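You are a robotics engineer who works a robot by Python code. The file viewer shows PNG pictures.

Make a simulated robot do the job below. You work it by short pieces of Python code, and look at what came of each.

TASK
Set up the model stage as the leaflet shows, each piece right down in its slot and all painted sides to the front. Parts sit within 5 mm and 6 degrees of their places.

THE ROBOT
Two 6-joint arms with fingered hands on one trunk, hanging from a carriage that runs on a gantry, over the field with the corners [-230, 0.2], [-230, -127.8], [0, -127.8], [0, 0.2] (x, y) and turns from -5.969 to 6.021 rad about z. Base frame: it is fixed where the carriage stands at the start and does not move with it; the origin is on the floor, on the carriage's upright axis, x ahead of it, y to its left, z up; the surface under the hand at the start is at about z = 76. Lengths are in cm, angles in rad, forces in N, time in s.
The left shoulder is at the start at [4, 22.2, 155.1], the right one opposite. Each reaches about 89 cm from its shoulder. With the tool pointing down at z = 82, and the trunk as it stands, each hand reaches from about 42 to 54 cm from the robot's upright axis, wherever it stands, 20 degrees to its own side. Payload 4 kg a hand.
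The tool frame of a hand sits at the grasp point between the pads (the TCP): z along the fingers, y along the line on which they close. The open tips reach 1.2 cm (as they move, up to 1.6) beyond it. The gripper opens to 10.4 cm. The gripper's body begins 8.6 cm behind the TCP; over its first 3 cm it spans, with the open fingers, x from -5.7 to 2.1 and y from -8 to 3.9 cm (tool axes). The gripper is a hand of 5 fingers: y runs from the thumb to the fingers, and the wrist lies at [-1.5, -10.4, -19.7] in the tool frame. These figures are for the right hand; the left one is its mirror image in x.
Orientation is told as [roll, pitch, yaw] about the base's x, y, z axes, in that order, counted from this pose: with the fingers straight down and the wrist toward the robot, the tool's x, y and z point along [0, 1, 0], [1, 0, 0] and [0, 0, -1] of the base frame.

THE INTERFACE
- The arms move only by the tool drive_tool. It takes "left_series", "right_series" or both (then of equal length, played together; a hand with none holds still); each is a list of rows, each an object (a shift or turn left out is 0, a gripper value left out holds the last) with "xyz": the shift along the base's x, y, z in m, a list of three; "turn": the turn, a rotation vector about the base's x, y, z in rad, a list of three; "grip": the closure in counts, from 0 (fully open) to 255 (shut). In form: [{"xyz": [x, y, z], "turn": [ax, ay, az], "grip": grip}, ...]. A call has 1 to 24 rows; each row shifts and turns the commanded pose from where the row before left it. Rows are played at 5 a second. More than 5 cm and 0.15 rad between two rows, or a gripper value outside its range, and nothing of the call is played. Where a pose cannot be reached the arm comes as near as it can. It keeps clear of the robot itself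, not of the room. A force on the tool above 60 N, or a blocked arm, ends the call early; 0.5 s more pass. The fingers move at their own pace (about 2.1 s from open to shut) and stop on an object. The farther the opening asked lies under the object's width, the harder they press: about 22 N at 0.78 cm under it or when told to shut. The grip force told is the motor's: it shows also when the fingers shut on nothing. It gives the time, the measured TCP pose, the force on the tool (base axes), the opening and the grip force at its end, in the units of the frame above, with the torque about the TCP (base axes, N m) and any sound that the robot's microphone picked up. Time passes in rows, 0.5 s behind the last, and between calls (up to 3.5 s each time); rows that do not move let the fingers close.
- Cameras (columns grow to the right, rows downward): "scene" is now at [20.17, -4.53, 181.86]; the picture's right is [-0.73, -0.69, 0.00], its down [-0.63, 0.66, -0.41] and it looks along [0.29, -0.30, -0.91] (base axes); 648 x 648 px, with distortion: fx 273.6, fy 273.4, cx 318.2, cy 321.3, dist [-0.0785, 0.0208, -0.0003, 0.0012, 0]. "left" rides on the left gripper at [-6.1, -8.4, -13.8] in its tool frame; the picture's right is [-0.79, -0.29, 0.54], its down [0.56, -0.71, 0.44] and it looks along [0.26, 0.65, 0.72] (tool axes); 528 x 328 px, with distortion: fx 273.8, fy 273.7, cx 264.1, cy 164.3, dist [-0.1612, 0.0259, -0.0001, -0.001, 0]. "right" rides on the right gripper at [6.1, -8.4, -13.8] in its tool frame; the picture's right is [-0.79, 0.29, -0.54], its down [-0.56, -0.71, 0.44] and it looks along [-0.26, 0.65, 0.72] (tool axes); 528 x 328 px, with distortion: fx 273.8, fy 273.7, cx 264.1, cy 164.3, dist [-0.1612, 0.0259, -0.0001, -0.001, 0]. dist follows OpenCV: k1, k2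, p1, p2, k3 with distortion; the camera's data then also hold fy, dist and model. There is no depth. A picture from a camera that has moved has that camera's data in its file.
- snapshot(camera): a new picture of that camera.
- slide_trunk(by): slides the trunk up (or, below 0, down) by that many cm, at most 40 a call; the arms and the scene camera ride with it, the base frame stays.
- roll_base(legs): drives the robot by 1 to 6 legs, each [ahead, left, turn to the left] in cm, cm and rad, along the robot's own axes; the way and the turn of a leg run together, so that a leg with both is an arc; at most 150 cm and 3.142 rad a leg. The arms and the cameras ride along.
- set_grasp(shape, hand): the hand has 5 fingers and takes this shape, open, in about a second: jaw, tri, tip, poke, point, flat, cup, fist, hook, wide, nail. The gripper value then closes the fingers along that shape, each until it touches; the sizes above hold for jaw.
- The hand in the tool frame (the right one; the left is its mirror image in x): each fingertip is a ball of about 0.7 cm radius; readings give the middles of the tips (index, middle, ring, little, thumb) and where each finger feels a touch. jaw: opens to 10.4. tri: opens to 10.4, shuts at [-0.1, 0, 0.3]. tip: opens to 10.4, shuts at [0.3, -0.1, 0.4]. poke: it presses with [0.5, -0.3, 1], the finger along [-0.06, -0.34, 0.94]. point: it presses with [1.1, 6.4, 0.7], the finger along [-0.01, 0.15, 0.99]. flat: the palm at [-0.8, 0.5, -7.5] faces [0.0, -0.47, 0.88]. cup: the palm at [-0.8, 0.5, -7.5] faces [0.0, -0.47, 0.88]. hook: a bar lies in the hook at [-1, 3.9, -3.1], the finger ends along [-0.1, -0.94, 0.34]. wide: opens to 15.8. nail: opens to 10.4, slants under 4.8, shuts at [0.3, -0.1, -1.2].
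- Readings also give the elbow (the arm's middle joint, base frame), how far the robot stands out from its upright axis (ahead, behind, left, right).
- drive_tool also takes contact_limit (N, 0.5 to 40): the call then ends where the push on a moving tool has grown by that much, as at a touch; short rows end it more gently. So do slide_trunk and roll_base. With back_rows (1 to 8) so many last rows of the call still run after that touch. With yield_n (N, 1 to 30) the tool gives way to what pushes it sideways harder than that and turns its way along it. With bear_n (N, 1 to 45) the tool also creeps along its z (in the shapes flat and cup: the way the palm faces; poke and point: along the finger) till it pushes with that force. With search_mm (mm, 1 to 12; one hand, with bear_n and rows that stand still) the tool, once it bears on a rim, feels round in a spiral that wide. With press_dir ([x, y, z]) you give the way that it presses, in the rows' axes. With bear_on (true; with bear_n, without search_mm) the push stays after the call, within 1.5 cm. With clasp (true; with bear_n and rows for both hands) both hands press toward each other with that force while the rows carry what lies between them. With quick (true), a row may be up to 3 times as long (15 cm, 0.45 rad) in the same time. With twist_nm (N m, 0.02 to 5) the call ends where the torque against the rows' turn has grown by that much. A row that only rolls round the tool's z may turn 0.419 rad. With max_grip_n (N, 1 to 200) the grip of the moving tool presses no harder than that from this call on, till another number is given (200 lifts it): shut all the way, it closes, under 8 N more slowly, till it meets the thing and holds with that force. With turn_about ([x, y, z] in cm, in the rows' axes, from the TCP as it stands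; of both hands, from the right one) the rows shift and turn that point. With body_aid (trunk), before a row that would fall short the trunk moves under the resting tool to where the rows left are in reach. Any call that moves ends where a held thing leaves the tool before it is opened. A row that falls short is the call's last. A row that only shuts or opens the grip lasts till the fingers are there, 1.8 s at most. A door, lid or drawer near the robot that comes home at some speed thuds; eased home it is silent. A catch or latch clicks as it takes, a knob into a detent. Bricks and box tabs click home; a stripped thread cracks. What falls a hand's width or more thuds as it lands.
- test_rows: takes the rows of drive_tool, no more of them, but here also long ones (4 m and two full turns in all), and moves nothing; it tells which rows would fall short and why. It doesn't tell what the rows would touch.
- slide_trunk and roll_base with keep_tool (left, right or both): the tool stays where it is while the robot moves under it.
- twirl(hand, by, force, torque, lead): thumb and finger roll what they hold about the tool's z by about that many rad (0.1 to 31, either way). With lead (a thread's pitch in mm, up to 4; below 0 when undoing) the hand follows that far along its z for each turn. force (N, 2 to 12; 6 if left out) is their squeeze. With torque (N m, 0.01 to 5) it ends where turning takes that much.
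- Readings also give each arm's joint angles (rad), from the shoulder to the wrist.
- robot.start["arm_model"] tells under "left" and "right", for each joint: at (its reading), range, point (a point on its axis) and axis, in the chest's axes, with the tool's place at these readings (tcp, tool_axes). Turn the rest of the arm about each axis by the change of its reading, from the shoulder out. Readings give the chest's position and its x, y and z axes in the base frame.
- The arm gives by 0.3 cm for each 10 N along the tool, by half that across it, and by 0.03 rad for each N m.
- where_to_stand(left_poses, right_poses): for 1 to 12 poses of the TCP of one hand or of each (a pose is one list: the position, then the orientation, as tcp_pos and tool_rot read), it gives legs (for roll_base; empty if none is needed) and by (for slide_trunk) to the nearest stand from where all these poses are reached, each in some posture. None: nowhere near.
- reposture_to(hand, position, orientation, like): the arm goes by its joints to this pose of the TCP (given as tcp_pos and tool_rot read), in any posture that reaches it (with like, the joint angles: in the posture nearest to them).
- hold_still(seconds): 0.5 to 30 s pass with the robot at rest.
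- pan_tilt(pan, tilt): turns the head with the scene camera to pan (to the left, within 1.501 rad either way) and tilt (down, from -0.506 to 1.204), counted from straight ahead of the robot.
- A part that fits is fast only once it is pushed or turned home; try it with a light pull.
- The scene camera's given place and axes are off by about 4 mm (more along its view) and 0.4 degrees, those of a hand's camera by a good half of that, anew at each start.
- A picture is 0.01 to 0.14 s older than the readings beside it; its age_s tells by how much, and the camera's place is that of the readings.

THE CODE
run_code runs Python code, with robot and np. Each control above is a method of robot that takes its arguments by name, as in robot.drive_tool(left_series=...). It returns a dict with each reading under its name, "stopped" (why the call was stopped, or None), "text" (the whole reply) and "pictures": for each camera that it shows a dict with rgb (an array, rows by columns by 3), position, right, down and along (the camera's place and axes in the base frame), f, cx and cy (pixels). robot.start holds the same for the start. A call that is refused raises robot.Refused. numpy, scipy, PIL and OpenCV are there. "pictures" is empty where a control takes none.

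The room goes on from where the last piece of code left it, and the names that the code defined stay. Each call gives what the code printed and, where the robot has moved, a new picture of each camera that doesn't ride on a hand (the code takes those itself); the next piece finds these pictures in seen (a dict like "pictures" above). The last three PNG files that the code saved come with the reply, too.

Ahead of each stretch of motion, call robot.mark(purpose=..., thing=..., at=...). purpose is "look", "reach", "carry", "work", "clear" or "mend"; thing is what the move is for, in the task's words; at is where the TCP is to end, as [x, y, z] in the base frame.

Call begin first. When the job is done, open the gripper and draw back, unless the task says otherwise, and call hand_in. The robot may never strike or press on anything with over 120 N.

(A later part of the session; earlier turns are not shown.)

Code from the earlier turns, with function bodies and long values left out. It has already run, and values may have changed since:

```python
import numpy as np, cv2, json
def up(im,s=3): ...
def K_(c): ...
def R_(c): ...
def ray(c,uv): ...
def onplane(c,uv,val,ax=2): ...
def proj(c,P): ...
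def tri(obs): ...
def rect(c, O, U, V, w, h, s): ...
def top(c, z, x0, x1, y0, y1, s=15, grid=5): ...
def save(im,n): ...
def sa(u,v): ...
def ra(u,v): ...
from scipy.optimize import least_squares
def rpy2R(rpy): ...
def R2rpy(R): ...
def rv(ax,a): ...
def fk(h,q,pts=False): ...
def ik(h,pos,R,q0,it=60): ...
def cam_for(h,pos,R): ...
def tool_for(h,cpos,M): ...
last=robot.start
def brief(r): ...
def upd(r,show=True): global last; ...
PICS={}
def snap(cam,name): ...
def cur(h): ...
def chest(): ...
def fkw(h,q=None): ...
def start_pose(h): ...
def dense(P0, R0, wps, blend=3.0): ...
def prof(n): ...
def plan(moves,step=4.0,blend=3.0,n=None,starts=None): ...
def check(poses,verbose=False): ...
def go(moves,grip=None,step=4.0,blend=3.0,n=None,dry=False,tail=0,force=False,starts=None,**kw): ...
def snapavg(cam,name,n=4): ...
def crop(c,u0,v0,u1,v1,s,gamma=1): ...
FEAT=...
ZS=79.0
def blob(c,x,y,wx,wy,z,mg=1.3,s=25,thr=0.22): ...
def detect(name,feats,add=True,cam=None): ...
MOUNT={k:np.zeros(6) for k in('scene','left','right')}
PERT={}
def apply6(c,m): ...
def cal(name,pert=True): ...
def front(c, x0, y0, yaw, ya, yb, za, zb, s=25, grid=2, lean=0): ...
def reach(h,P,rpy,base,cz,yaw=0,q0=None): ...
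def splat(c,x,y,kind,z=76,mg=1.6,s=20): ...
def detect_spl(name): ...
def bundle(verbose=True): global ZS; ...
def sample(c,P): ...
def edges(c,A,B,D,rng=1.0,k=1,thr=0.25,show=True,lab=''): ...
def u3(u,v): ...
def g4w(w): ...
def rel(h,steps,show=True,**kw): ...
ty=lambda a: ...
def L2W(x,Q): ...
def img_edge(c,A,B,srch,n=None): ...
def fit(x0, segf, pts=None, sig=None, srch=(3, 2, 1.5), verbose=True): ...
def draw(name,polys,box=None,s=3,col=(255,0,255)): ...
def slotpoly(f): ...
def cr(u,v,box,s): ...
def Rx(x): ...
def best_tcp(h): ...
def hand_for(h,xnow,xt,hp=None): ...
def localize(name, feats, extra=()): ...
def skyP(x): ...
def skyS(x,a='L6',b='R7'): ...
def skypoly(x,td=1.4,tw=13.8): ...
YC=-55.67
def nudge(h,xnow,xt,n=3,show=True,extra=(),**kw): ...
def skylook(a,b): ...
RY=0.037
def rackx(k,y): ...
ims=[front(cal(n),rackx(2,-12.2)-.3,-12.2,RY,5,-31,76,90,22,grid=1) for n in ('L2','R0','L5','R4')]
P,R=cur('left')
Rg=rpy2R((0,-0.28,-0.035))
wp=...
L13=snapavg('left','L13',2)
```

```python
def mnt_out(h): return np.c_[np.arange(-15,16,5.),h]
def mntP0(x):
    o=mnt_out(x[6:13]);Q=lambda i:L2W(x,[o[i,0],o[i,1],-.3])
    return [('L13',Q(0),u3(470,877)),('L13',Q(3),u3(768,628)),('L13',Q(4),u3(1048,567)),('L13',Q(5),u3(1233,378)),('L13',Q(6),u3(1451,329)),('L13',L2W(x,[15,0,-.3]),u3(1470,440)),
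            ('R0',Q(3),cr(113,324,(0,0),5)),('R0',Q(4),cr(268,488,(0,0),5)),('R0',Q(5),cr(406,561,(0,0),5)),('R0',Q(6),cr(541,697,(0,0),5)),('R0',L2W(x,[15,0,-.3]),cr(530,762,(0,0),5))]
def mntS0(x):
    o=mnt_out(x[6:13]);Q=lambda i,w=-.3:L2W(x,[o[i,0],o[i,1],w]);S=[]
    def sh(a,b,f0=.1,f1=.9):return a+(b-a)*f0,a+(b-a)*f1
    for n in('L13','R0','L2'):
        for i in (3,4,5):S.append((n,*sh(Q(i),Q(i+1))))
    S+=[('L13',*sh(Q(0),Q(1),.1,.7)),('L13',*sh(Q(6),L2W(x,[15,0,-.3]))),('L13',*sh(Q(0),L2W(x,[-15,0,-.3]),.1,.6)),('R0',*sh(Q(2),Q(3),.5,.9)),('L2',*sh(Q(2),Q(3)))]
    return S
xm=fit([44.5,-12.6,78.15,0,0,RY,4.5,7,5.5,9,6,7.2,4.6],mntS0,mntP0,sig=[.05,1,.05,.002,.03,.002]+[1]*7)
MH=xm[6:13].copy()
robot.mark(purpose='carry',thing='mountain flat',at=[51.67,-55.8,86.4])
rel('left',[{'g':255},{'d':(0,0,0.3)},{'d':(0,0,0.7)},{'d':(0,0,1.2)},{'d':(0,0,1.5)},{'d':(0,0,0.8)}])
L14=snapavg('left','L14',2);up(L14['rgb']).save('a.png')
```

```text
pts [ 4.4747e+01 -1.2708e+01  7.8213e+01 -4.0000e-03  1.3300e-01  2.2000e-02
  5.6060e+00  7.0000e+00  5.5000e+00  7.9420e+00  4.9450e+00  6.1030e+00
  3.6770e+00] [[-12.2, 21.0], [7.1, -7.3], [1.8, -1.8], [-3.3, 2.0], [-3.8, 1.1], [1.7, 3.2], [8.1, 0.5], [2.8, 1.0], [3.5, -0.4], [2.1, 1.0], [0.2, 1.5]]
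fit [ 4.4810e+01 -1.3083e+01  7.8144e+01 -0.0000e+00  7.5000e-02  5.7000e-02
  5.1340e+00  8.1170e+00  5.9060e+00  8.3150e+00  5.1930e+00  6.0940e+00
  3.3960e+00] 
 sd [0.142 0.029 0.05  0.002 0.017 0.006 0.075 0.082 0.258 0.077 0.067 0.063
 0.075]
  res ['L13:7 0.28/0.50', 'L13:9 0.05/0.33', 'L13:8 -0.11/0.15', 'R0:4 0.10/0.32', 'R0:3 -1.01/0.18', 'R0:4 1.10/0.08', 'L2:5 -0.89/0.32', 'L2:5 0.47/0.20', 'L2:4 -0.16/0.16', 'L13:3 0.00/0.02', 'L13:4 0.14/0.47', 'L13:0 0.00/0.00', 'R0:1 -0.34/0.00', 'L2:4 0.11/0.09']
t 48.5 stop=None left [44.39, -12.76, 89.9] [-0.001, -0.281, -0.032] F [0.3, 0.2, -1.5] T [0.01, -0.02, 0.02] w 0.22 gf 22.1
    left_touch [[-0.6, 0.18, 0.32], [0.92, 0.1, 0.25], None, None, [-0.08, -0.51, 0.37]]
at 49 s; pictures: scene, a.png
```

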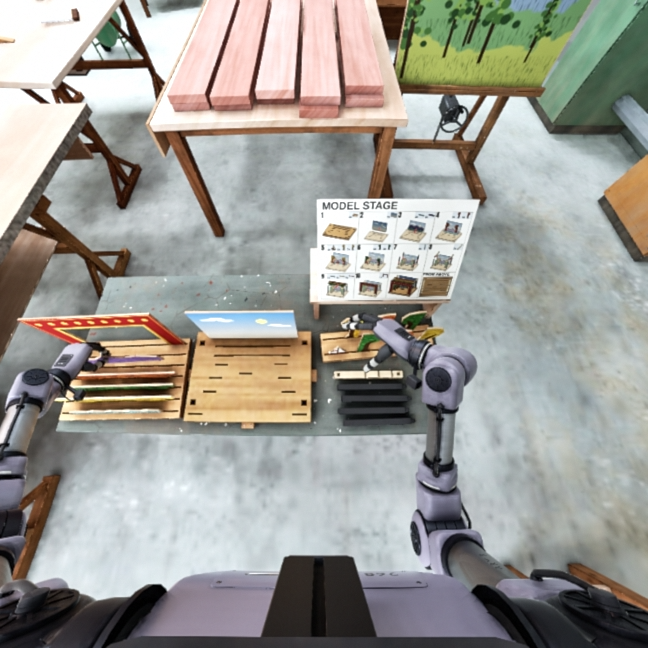

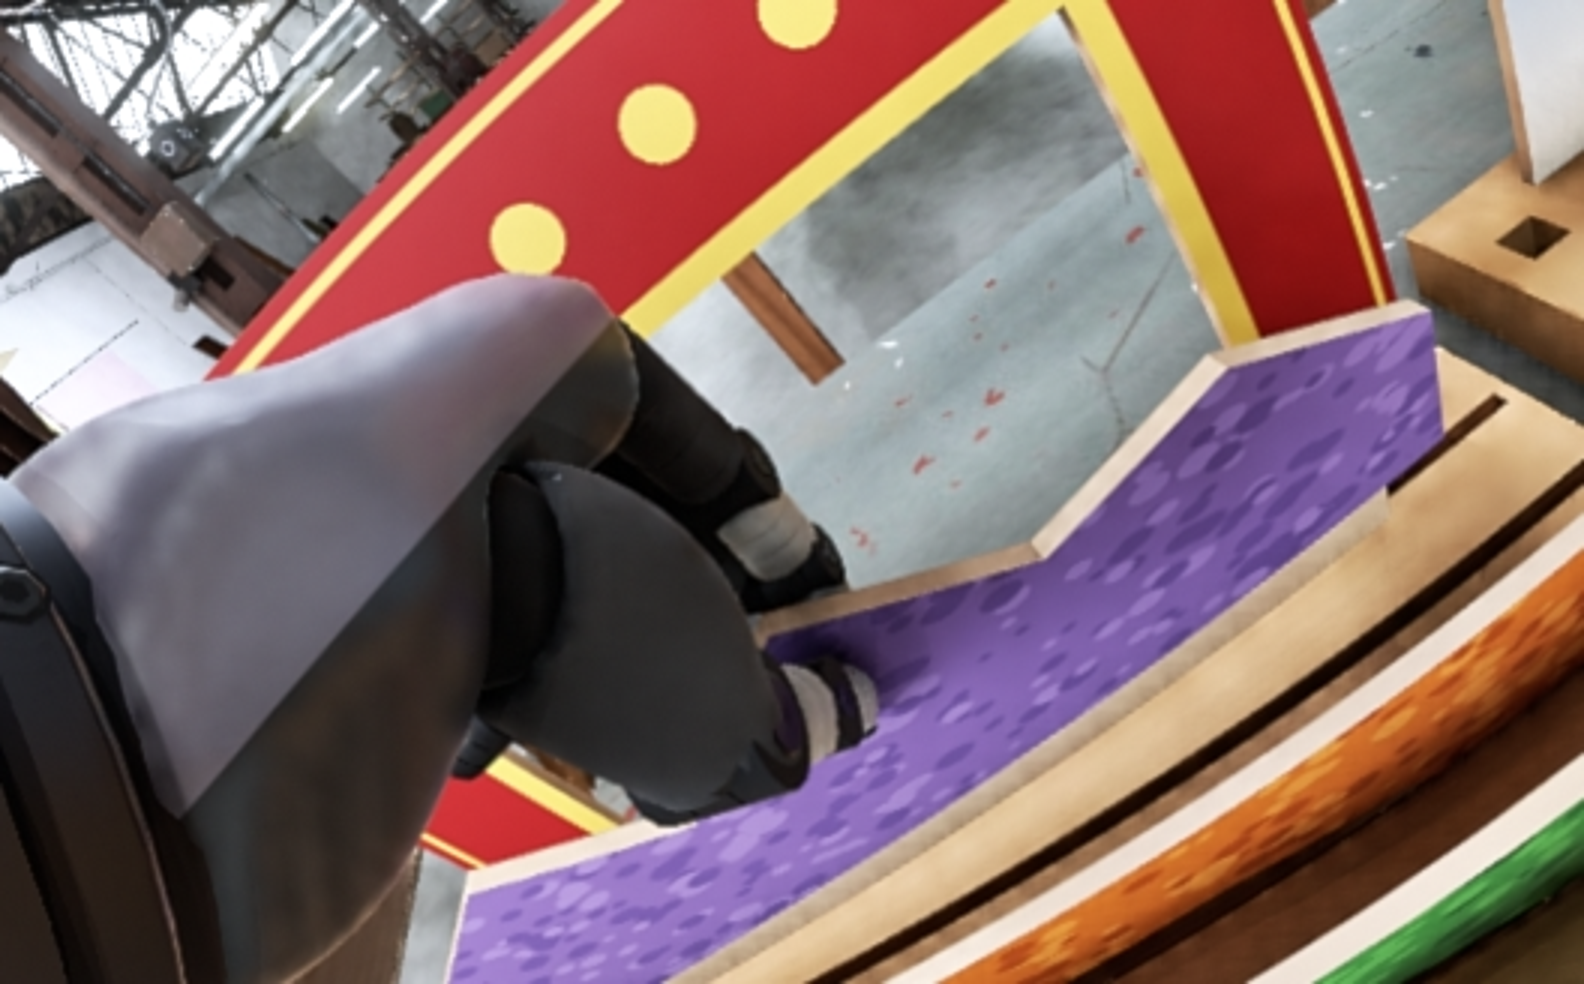

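```python
def mntP0(x):
    o=mnt_out(x[6:13]);Q=lambda i:L2W(x,[o[i,0],o[i,1],-.3])
    return [('L13',Q(1),u3(470,877)),('L13',Q(3),u3(768,628)),('L13',Q(4),u3(1048,567)),('L13',Q(5),u3(1233,378)),('L13',Q(6),u3(1451,329)),
            ('R0',Q(3),cr(113,324,(0,0),5)),('R0',Q(4),cr(268,488,(0,0),5)),('R0',Q(5),cr(406,561,(0,0),5)),('R0',Q(6),cr(541,697,(0,0),5)),('R0',L2W(x,[15,0,-.3]),cr(530,762,(0,0),5))]
def sh(a,b,f0=.1,f1=.9):return a+(b-a)*f0,a+(b-a)*f1
def mntS0(x):
    o=mnt_out(x[6:13]);Q=lambda i,w=-.3:L2W(x,[o[i,0],o[i,1],w]);S=[]
    for n in('L13','R0','L2'):
        for i in (3,4,5):S.append((n,*sh(Q(i),Q(i+1))))
    S+=[('L13',*sh(Q(1),Q(2),.1,.6)),('L13',*sh(Q(6),L2W(x,[15,0,-.3]))),('L13',*sh(Q(1),Q(0),.1,.6)),('R0',*sh(Q(2),Q(3),.5,.9)),('L2',*sh(Q(2),Q(3)))]
    return S
xm=fit([44.5,-12.6,78.15,0,0,RY,4.5,7,5.5,9,6,7.2,4.6],mntS0,mntP0,sig=[.05,1,.05,.002,.03,.002]+[1]*7)
MH=xm[6:13].copy()
def mntS(x,a,b=None):
    o=mnt_out(MH);Q=lambda i,w=-.3:L2W(x,[o[i,0],o[i,1],w]);S=[];W=lambda *p:L2W(x,p)
    S+=[(a,*sh(Q(3),Q(4),.3,.9)),(a,*sh(Q(4),Q(5))),(a,*sh(Q(5),Q(6))),(a,*sh(Q(1),Q(2),.1,.7)),(a,*sh(Q(6),W(15,0,-.3))),(a,*sh(Q(1),Q(0),.1,.5)),(a,W(-4,0,-.3),W(14,0,-.3))]
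    if b:
        S+=[(b,*sh(Q(i),Q(i+1))) for i in (0,1,4,5)]+[(b,*sh(Q(6),W(15,0,-.3))),(b,W(-14,0,-.3),W(14,0,-.3)),(b,*sh(Q(0),W(-15,0,-.3)))]
    return S
def mntP(x):
    o=mnt_out(MH);Q=lambda i:L2W(x,[o[i,0],o[i,1],-.3])
    return [('L14',Q(1),u3(467,892)),('L14',Q(4),u3(1046,559)),('L14',Q(5),u3(1228,369)),('L14',Q(6),u3(1431,310)),('L14',L2W(x,[15,0,-.3]),u3(1444,437))]
xm=fit([44.5,-12.6,82.65,0,0,RY],lambda x:mntS(x,'L14'),mntP)
def mntpoly(x):
    o=mnt_out(MH);q=[[a,b,-.3] for a,b in o]+[[15,0,-.3],[13,0,-.3],[13,-1.5,-.3],[-13,-1.5,-.3],[-13,0,-.3],[-15,0,-.3],[-15,MH[0],-.3]];return L2W(x,q)
save(draw('L14',[mntpoly(xm)]),'a.png')
A=L2W(xm,[[13,-.3,-.3],[13,-1.2,-.3],[14,-.3,-.3]]);edges(cal('L14'),A[0],A[1],A[2]-A[0],0.7,lab='tab end')
A=L2W(xm,[[-4,-1.5,-.3],[12,-1.5,-.3],[-4,-2.5,-.3]]);edges(cal('L14'),A[0],A[1],A[2]-A[0],0.7,k=3,lab='tab bottom');
```

```text
pts [ 4.4522e+01 -1.2573e+01  7.8161e+01 -0.0000e+00 -4.0000e-03  3.8000e-02
  4.5000e+00  7.9100e+00  5.5000e+00  8.8620e+00  5.8340e+00  6.9900e+00
  4.2660e+00] [[0.3, -0.5], [0.1, -0.4], [0.3, -0.4], [-0.1, 0.1], [-0.7, -0.2], [-0.1, 0.5], [-1.9, 0.4], [-1.0, -0.3], [-0.2, 1.2], [-0.6, 1.4]]
fit [ 4.4495e+01 -1.2589e+01  7.8150e+01 -1.0000e-03  7.0000e-03  3.9000e-02
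  4.9840e+00  7.7960e+00  5.2610e+00  8.7780e+00  5.7530e+00  6.9460e+00
  4.2470e+00] 
 sd [0.039 0.019 0.05  0.002 0.005 0.002 0.104 0.078 0.104 0.059 0.054 0.057
 0.067]
  res ['L13:10 -0.04/0.09', 'L13:9 -0.02/0.07', 'L13:8 -0.03/0.06', 'R0:4 0.40/0.04', 'R0:3 0.58/0.04', 'R0:4 0.44/0.03', 'L2:5 -0.09/0.07', 'L2:5 -0.06/0.07', 'L2:4 0.07/0.05', 'L13:5 -0.06/0.05', 'L13:4 0.12/0.15', 'L13:2 -0.21/0.34', 'R0:1 0.60/0.00', 'L2:4 0.03/0.10']
pts [ 4.4887e+01 -1.2703e+01  8.2959e+01  1.0000e-03 -8.1000e-02  7.3000e-02] [[-0.1, 0.1], [0.1, -0.1], [-0.2, -0.2], [-0.2, 1.0], [0.4, -0.8]]
fit [ 4.4873e+01 -1.2666e+01  8.2998e+01 -2.0000e-03 -8.6000e-02  7.3000e-02] 
 sd [0.017 0.013 0.021 0.002 0.002 0.002]
  res ['L14:8 -0.13/0.19', 'L14:10 -0.08/0.06', 'L14:8 0.26/0.13', 'L14:6 0.13/0.14', 'L14:4 -0.24/0.09', 'L14:2 -0.05/0.25', 'L14:12 -0.15/0.34']
tab end [ 45.6 -25.7  82.3] -0.02 (14) 204,180,152>137,109,80
tab bottom [ 44.6 -11.4  81.5] -0.11 (7) 178,151,120>227,199,160
tab bottom [ 45.  -16.7  81.5] -0.38 (2) 184,158,131>177,148,116 | -0.07 (6) 177,148,116>220,189,148
tab bottom [ 45.4 -22.   81.5] -0.04 (5) 182,153,120>220,188,147
at 49 s; pictures: a.png
```

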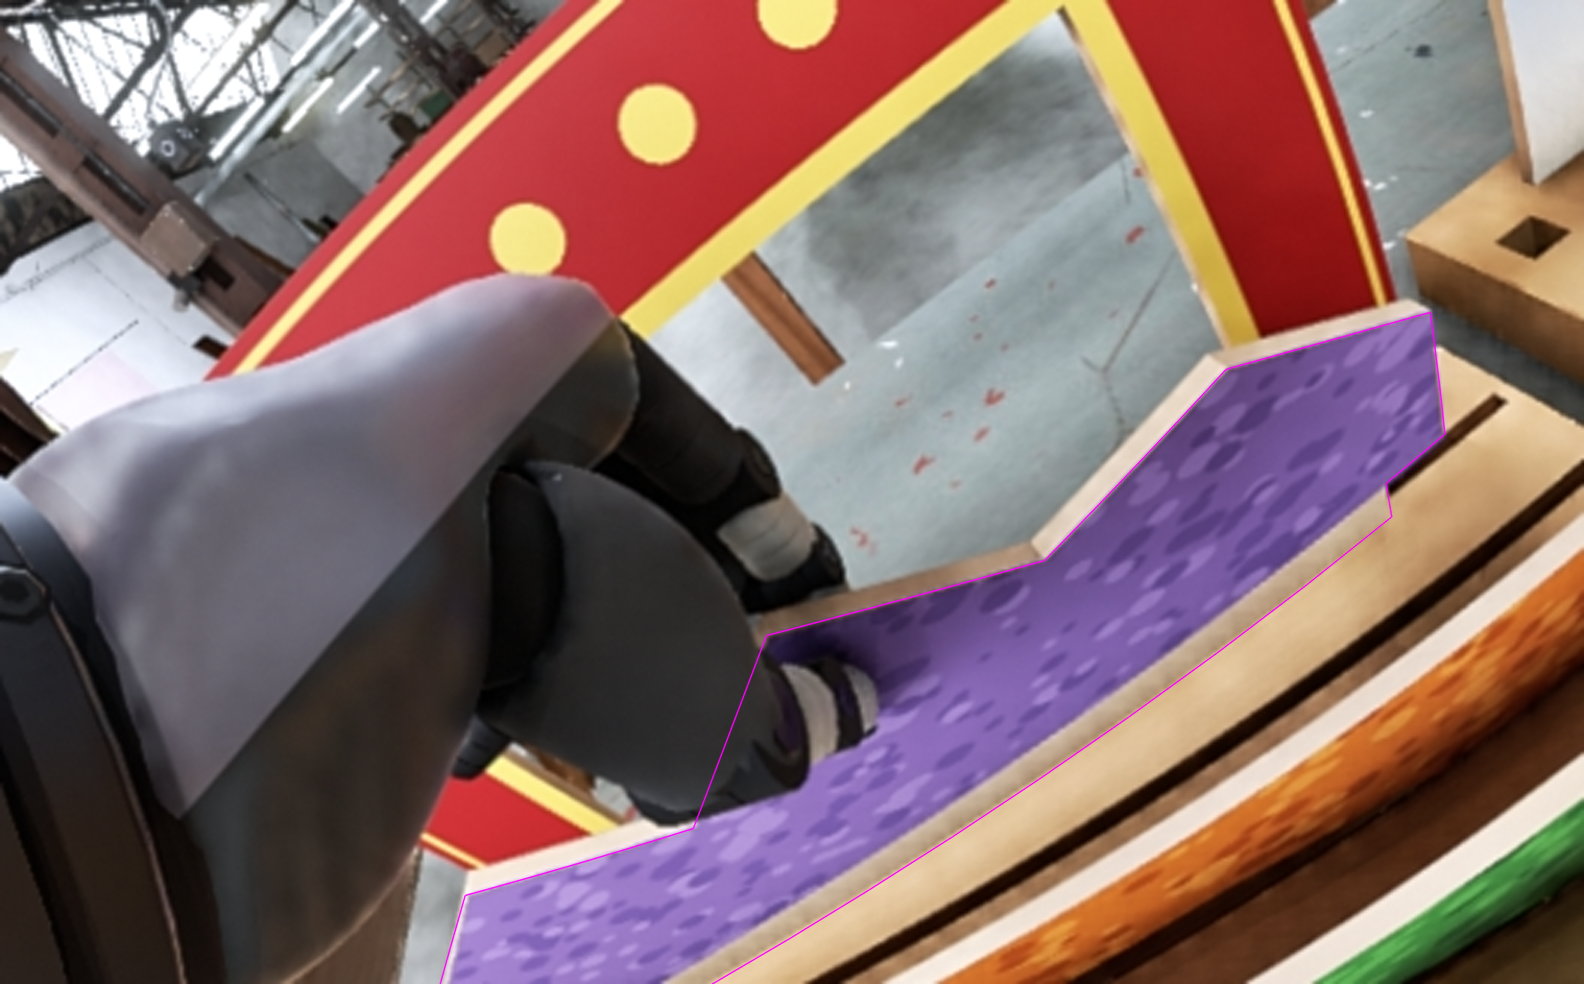

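```python
FEAT['mnt']=(51.67,YC,.62,26.05);FEAT['wat']=(48.33,YC,.62,26.05)
w1=hand_for('left',xm,[45.6,-38,83.0,0.01,-0.07,0.03]);w2=hand_for('left',xm,[48.8,-52,82.6,0.02,-0.06,0.01]);w3=hand_for('left',xm,[51.35,YC+0.25,81.75,0.025,-0.05,0])
print(w3[0],R2rpy(w3[1]))
go({'left':[w1,w2,w3]},step=3.4,blend=3,dry=True)
go({'left':[w1,w2,w3]},step=3.4,blend=3)
L15=snapavg('left','L15',2);R14=snapavg('right','R14',2);up(L15['rgb']).save('a.png');save(crop(R14,60,70,250,275,6),'b.png')
```

```text
[ 51.10991139 -55.66869887  88.66069778] [ 0.02325098 -0.24229254 -0.10919039]
 check left n 15 min margin 0.30 max err 0.01 max dq 0.27 q_end [-0.05 -0.1   0.    1.69  0.01 -0.76 -0.16]
every row is in reach
left fingertips at the last pose, as now bent (base frame): [[51.7, -56.4, 88.5], [51.8, -54.8, 88.5], [49.4, -53.0, 94.9], [49.1, -51.4, 95.3], [50.3, -55.7, 88.2]]
 check left n 15 min margin 0.30 max err 0.01 max dq 0.27 q_end [-0.05 -0.1   0.    1.69  0.01 -0.76 -0.16]
t 52.1 stopped=None base [-0.41, -78.09, -0.002] chest [-0.12, -78.03, 141.19]
 left pos [51.06, -55.86, 88.55] rot [0.017, -0.245, -0.111] F [0.1, 0.0, -0.2] T [0.01, 0.0, 0.02] w 0.22 gf 21.7
 right pos [43.02, -87.86, 104.09] rot [0.599, -0.303, 0.401] F [0.8, -0.1, 0.6] T [-0.01, 0.01, 0.01] w 10.38 gf 0.0
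  left_touch: [[-0.68, 0.21, 0.32], [0.97, -0.03, 0.2], None, None, [0.02, -0.49, 0.3]]
  left joints allow a turn about the tool's z of: [2.967, -0.349]
  err left [-0.05 -0.19 -0.11] [-0.006 -0.002 -0.003] fk [ 0.14 -0.21  0.06]
at 52 s; pictures: scene, a.png, b.png
```

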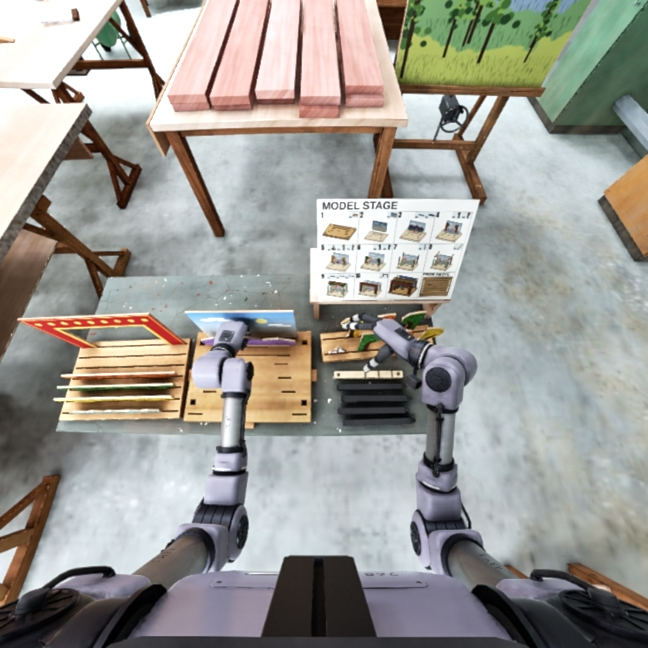

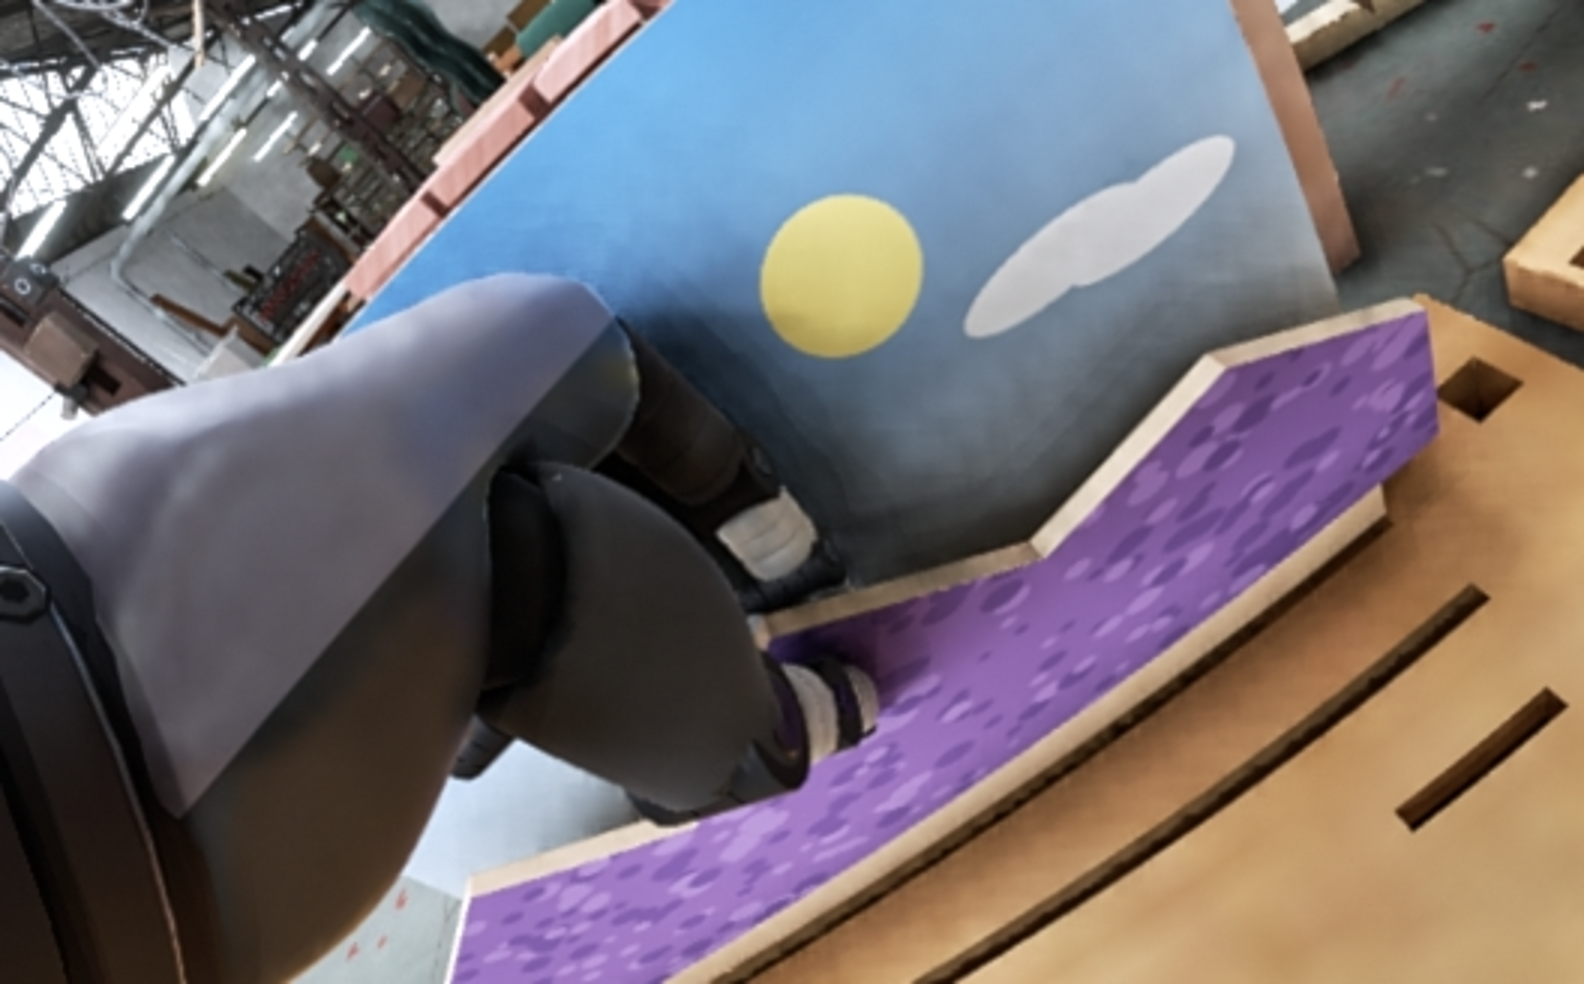

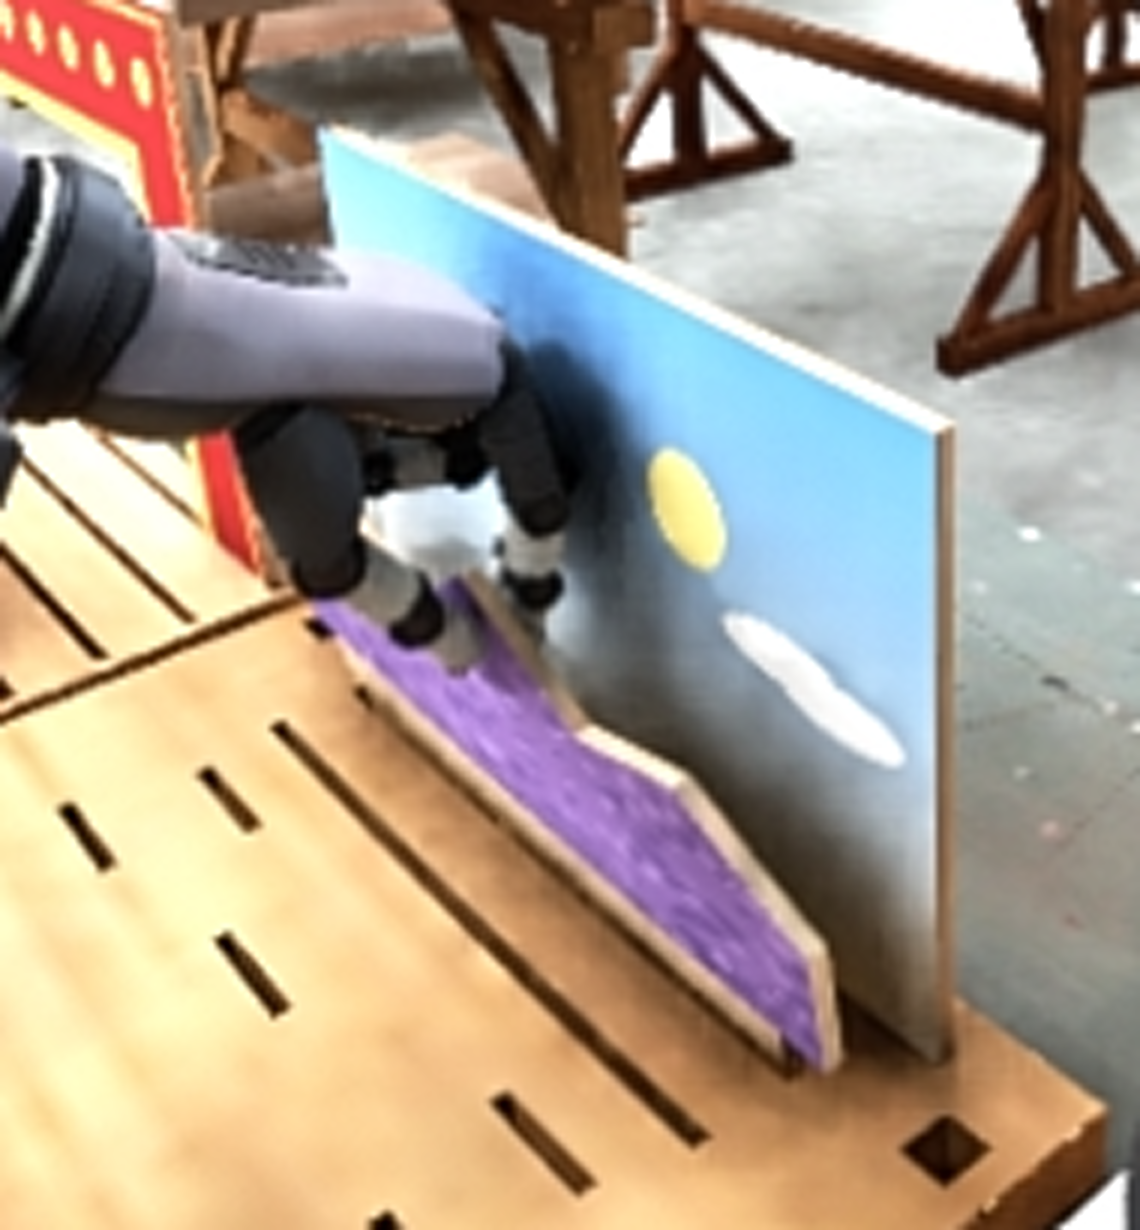

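```python
def pick(o,at,tol=0.22,sign=None):
    best=None
    for a,g,u,v in o:
        if abs(a-at)>tol:continue
        if sign is not None and (v.sum()-u.sum())*sign<40:continue
        if best is None or g>best[1]:best=(a,g)
    return None if best is None else best[0]
def inview(c,P,m=4):
    uv=proj(c,P).reshape(-1,2);H,W=c['rgb'].shape[:2];return uv.min()>m and uv[:,0].max()<W-m and uv[:,1].max()<H-m
def loc(name,feats,show=True):
    PERT[name]=np.zeros(6);c0=PICS[name];c=cal(name);ob=[]
    for f in feats:
        ya=yb=None
        if isinstance(f,tuple): f,ya,yb=f
        x,y,wx,wy=FEAT[f];hw=0.9 if wx>1 else 0.31
        ys=[y] if ya is None else np.arange(ya,yb-.01,-4.)
        for yy in ys:
            hl=0.5 if wx>1 else 1.5
            if not inview(c,[[x+a*(hw+.3),yy+b*hl,ZS] for a in(-1,1) for b in(-1,1)]):continue
            o=edges(c,[x,yy+hl,ZS],[x,yy-hl,ZS],[1,0,0],hw+.45,show=False,thr=.2)[0]
            a,b=pick(o,-hw,.25,-1),pick(o,hw,.25,1)
            if a is not None and b is not None and abs(b-a-2*hw)<0.14: ob.append((f,0,np.array([x,yy,ZS]),proj(c,[x+(a+b)/2,yy,ZS])))
        if ya is None:
            hl=0.9 if wx>1 else (2.25 if f[0]=='p' else 2.2)
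            if not inview(c,[[x+a*hw,y+b*(hl+.3),ZS] for a in(-1,1) for b in(-1,1)]):continue
            o=edges(c,[x-hw*.4,y,ZS],[x+hw*.4,y,ZS],[0,1,0],hl+.5,show=False,thr=.2)[0]
            a,b=pick(o,-hl,.3,-1),pick(o,hl,.3,1)
            if a is not None and b is not None: ob.append((f,1,np.array([x,y,ZS]),proj(c,[x,y+(a+b)/2,ZS])))
    sg=np.r_[[0.08]*3,[0.0012]*3]
    def res(pe,det=False):
        c=apply6(c0,MOUNT[c0['cam']]+pe);r=np.array([(onplane(c,uv,ZS)-P)[k] for f,k,P,uv in ob])
        return r if det else np.r_[r/np.array([0.02 if k==0 else 0.04 for f,k,_,_ in ob]),pe/sg]
    if not ob:print(name,'no features');return
    r0=res(np.zeros(6),True);PERT[name]=least_squares(res,np.zeros(6),loss='soft_l1',x_scale=sg).x
    if show:print(name,' '.join('%s%s %.2f>%.2f'%(o[0],'xy'[o[1]],a,b) for o,a,b in zip(ob,r0,res(PERT[name],True))))
# symmetric stage model
for a,b,xx,dy in (('oL','oR',45.235,10.02),('yL','yR',40.72,11.42),('gL','gR',36.21,12.85),('pL','pR',29.21,16.52),('hBL','hBR',52.83,17.83),('hFL','hFR',32.79,17.83)):
    FEAT[a]=(xx,YC+dy)+FEAT[a][2:];FEAT[b]=(xx,YC-dy)+FEAT[b][2:]
ALLR=['hBR','oR','oL','yR','yL','gR','gL','boat']
loc('L15',['oR',('wat',-54,-66)]);loc('R14',ALLR+[('wat',-46,-66)])
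xm=fit([51.35,YC+0.1,81.7,0.02,-0.05,0],lambda x:mntS(x,'L15','R14'),srch=(4,2,1.5))
def corners(x,hl,d=1.5): return L2W(x,[[hl,-d,0],[-hl,-d,0]])
print(corners(xm,13).round(2))
save(draw('R14',[mntpoly(xm),slotpoly('mnt')],(100,150,220,265),9),'a.png')
```

```text
L15 oRx 0.20>-0.00 watx 0.22>0.00 watx 0.22>0.00 watx 0.22>0.00
R14 hBRx 0.16>0.02 hBRy 0.07>-0.02 oRx 0.11>-0.02 oRy 0.14>0.03 oLx 0.13>-0.01 oLy 0.13>-0.03 yRx 0.10>-0.01 yRy 0.12>0.01 yLx 0.13>0.00 yLy 0.16>-0.00 gRx 0.06>-0.03 gRy 0.17>0.06 gLx 0.12>-0.00 gLy 0.13>-0.03 boatx 0.12>-0.00 boaty 0.14>0.00 watx 0.17>0.02 watx 0.16>0.00 watx 0.15>-0.00 watx 0.15>0.01 watx 0.15>0.01 watx 0.14>0.00
fit [ 5.1447e+01 -5.5485e+01  8.1576e+01  2.1000e-02 -6.8000e-02  2.0000e-03] 
 sd [0.014 0.013 0.019 0.002 0.002 0.001]
  res ['L15:8 -0.24/0.16', 'L15:10 -0.03/0.09', 'L15:7 0.22/0.12', 'L15:6 0.06/0.12', 'L15:4 0.00/0.36', 'L15:2 -0.23/0.22', 'L15:12 -0.21/0.28', 'R14:0 0.00/0.00', 'R14:2 1.47/0.06', 'R14:2 0.13/0.11', 'R14:4 0.18/0.07', 'R14:2 0.40/0.01', 'R14:12 0.30/0.15', 'R14:1 -0.84/0.00']
[[ 51.59 -68.45  79.81]
 [ 51.5  -42.46  80.35]]
at 52 s; pictures: a.png
```

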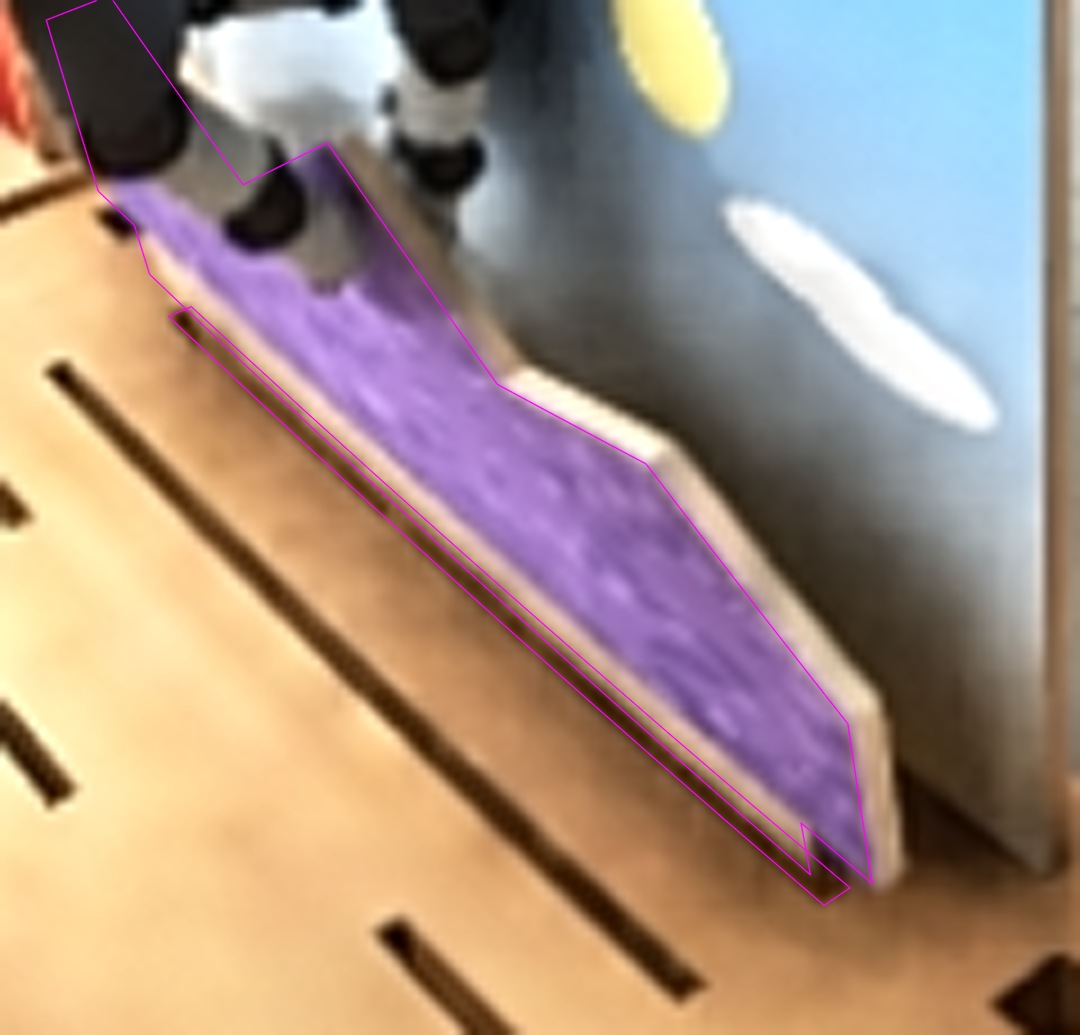

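```python
OFF={'left':np.zeros(3),'right':np.zeros(3),'scene':np.zeros(3)}
def loc(name,feats,show=True,keep=True):
    c0=PICS[name];Rc=R_(c0);h=c0['cam'];PERT[name]=np.r_[Rc@OFF[h],0,0,0];c=cal(name);ob=[]
    for f in feats:
        ya=yb=None
        if isinstance(f,tuple): f,ya,yb=f
        x,y,wx,wy=FEAT[f];hw=0.9 if wx>1 else 0.31
        ys=[y] if ya is None else np.arange(ya,yb-.01,-4.)
        for yy in ys:
            hl=0.5 if wx>1 else 1.5
            if not inview(c,[[x+a*(hw+.3),yy+b*hl,ZS] for a in(-1,1) for b in(-1,1)]):continue
            o=edges(c,[x,yy+hl,ZS],[x,yy-hl,ZS],[1,0,0],hw+.5,show=False,thr=.2)[0]
            a,b=pick(o,-hw,.3,-1),pick(o,hw,.3,1)
            if a is not None and b is not None and abs(b-a-2*hw)<0.14: ob.append((f,0,np.array([x,yy,ZS]),proj(c,[x+(a+b)/2,yy,ZS])))
        if ya is None:
            hl=0.9 if wx>1 else (2.25 if f[0]=='p' else 2.2)
            if not inview(c,[[x+a*hw,y+b*(hl+.3),ZS] for a in(-1,1) for b in(-1,1)]):continue
            o=edges(c,[x-hw*.4,y,ZS],[x+hw*.4,y,ZS],[0,1,0],hl+.55,show=False,thr=.15)[0]
            a=[q[0] for q in o if abs(q[0]+hl)<.35 and q[3].sum()-q[2].sum()<-40];b=[q[0] for q in o if abs(q[0]-hl)<.35 and q[3].sum()-q[2].sum()>40]
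            if a and b: ob.append((f,1,np.array([x,y,ZS]),proj(c,[x,y+(min(a)+max(b))/2,ZS])))
    sg=np.r_[.15,.15,.06,[0.001]*3]
    def pe(v):return np.r_[Rc@(OFF[h]+v[:3]),v[3:]]
    def res(v,det=False):
        c=apply6(c0,MOUNT[h]+pe(v));r=np.array([(onplane(c,uv,ZS)-P)[k] for f,k,P,uv in ob])
        return r if det else np.r_[r/np.array([0.02 if k==0 else 0.04 for f,k,_,_ in ob]),v/sg]
    if not ob:print(name,'no features');return
    r0=res(np.zeros(6),True);v=least_squares(res,np.zeros(6),loss='soft_l1',x_scale=sg).x;PERT[name]=pe(v)
    if show:print(name,'off',(OFF[h]+v[:3]).round(2),' '.join('%s%s %.2f>%.2f'%(o[0],'xy'[o[1]],a,b) for o,a,b in zip(ob,r0,res(v,True))))
    if keep:OFF[h][:2]+=0.7*v[:2]
loc('L15',['oR',('wat',-54,-66)]);loc('R14',ALLR+[('wat',-46,-66)])
def mntS(x,a,b=None):
    o=mnt_out(MH);Q=lambda i,w=-.3:L2W(x,[o[i,0],o[i,1],w]);S=[];W=lambda *p:L2W(x,p)
    S+=[(a,*sh(Q(3),Q(4),.3,.9)),(a,*sh(Q(4),Q(5))),(a,*sh(Q(5),Q(6))),(a,*sh(Q(1),Q(2),.1,.7)),(a,*sh(Q(6),W(15,0,-.3))),(a,*sh(Q(1),Q(0),.1,.5)),(a,W(-4,0,-.3),W(14,0,-.3))]
    if b: S+=[(b,*sh(Q(i),Q(i+1))) for i in (4,5)]+[(b,*sh(Q(6),W(15,0,-.3))),(b,W(-12,0,-.3),W(12,0,-.3))]
    return S
xm=fit(xm,lambda x:mntS(x,'L15','R14'),srch=(2,1.5))
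print(corners(xm,13).round(2))
A=L2W(xm,[[-4,-1.5,-.3],[12,-1.5,-.3],[-4,-2.5,-.3]]);edges(cal('L15'),A[0],A[1],A[2]-A[0],0.5,k=3,lab='tab bottom')
A=L2W(xm,[[-12,-1.5,-.3],[12,-1.5,-.3],[-12,-2.5,-.3]]);edges(cal('R14'),A[0],A[1],A[2]-A[0],0.5,k=3,lab='tab bottom R')
A=L2W(xm,[[13,-.3,-.3],[13,-1.2,-.3],[14,-.3,-.3]]);edges(cal('L15'),A[0],A[1],A[2]-A[0],0.5,lab='tab end');
```

```text
L15 off [-0.2   0.   -0.02] oRx 0.20>-0.01 watx 0.22>0.00 watx 0.22>0.00 watx 0.22>0.01
R14 off [-0.03 -0.05 -0.11] hBRx 0.16>0.02 hBRy 0.07>-0.02 oRx 0.11>-0.02 oRy 0.14>0.03 oLx 0.13>-0.01 oLy 0.13>-0.03 yRx 0.10>-0.01 yRy 0.12>0.01 yLx 0.13>0.00 yLy 0.16>-0.00 gRx 0.06>-0.03 gRy 0.17>0.06 gLx 0.12>-0.00 gLy 0.13>-0.03 boatx 0.12>-0.00 boaty 0.14>0.00 watx 0.17>0.02 watx 0.16>0.01 watx 0.15>-0.00 watx 0.15>0.01 watx 0.15>0.01 watx 0.14>0.00
fit [ 5.1480e+01 -5.5583e+01  8.1549e+01  1.4000e-02 -6.6000e-02 -1.0000e-03] 
 sd [0.014 0.012 0.019 0.002 0.002 0.001]
  res ['L15:8 -0.10/0.16', 'L15:10 -0.03/0.14', 'L15:8 0.17/0.07', 'L15:6 0.01/0.10', 'L15:4 -0.22/0.39', 'L15:2 -0.08/0.20', 'L15:12 -0.23/0.29', 'R14:2 0.02/0.10', 'R14:4 0.01/0.08', 'R14:2 0.21/0.00', 'R14:12 0.26/0.14']
[[ 51.57 -68.56  79.88]
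 [ 51.59 -42.56  80.23]]
tab bottom [ 51.3 -54.2  80.1] -0.10 (11) 171,142,114>87,61,36
tab bottom [ 51.3 -59.6  80. ] -0.06 (12) 166,137,109>70,47,26
tab bottom [ 51.3 -64.9  79.9] -0.02 (14) 161,133,106>51,30,12
tab bottom R [ 51.3 -47.6  80.1] -0.09 (4) 189,152,115>151,114,77
tab bottom R [ 51.3 -55.6  80. ] -0.24 (4) 181,146,113>140,106,73
tab bottom R [ 51.3 -63.6  79.9] -0.17 (6) 159,126,95>105,74,46
tab end [ 51.2 -68.6  80.6] -0.08 (25) 178,146,117>71,42,19
at 52 s; pictures: none, as the robot has not moved
```

```python
def about(h,P): return (np.array(P)-cur(h)[0]).tolist()
C=corners(xm,13)[0]
rel('left',[{'d':(0.06,0.07,-0.25),'t':(0.006,0,0)},{'d':(0.06,0.07,-0.25),'t':(0.006,0,0)}]+[{'d':(0,0,-0.19)}]*4,contact_limit=4,turn_about=about('left',C))
def mntlook(a,b,x0):
    snapavg('left',a,2);snapavg('right',b,2)
    loc(a,['oR',('wat',-54,-66)],False);loc(b,ALLR+[('wat',-46,-66)],False)
    x=fit(x0,lambda x:mntS(x,a,b),srch=(4,2,1.5));print(corners(x,13).round(2))
    edges(cal(a),[51.67,-52,ZS],[51.67,-68,ZS],[1,0,0],0.8,k=4,thr=0.2)
    save(crop(PICS[a],300,110,528,300,6),'a.png');return x
xm=mntlook('L16','R15',np.r_[xm[:2]+[.12,.1],xm[2]+last['left_tcp_pos'][2]-88.55,0.026,xm[4:]])
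```

```text
t 53.7 stop=None left [51.2, -55.68, 87.52] [0.033, -0.241, -0.112] F [-0.3, -0.2, -1.0] T [-0.03, 0.05, 0.0] w 0.22 gf 22.2
    left_touch [[-0.62, 0.23, 0.3], [1.1, 0.09, 0.23], None, None, [-0.02, -0.5, 0.32]]
fit [ 5.1603e+01 -5.5435e+01  8.0429e+01  4.3000e-02 -7.5000e-02  9.0000e-03] 
 sd [0.02  0.015 0.023 0.002 0.003 0.002]
  res ['L16:8 0.11/0.48', 'L16:10 0.07/0.15', 'L16:7 -0.27/0.24', 'L16:6 0.00/0.83', 'L16:4 0.23/0.33', 'L16:2 0.12/0.28', 'L16:9 0.31/0.73', 'R15:2 0.31/0.08', 'R15:4 -0.36/0.54', 'R15:1 1.51/0.00', 'R15:12 -0.36/0.57']
[[ 51.88 -68.36  78.37]
 [ 51.55 -42.38  79.49]]
 [ 51.7 -54.   79.1] -0.34 (12) 102,70,43>152,126,102 | 0.17 (4) 165,141,115>167,142,149 | 0.37 (14) 182,158,144>109,81,136 | 0.55 (3) 131,106,134>119,89,153
 [ 51.7 -58.   79.1] -0.36 (13) 94,62,37>152,126,102 | 0.07 (4) 161,135,110>148,123,137 | 0.27 (14) 174,148,132>97,71,122
 [ 51.7 -62.   79.1] -0.38 (17) 83,54,31>153,127,103 | 0.15 (13) 164,139,122>87,63,112
 [ 51.7 -66.   79.1] -0.40 (19) 72,45,24>148,122,99 | 0.04 (15) 154,129,111>80,58,102
at 54 s; pictures: scene, a.png
```

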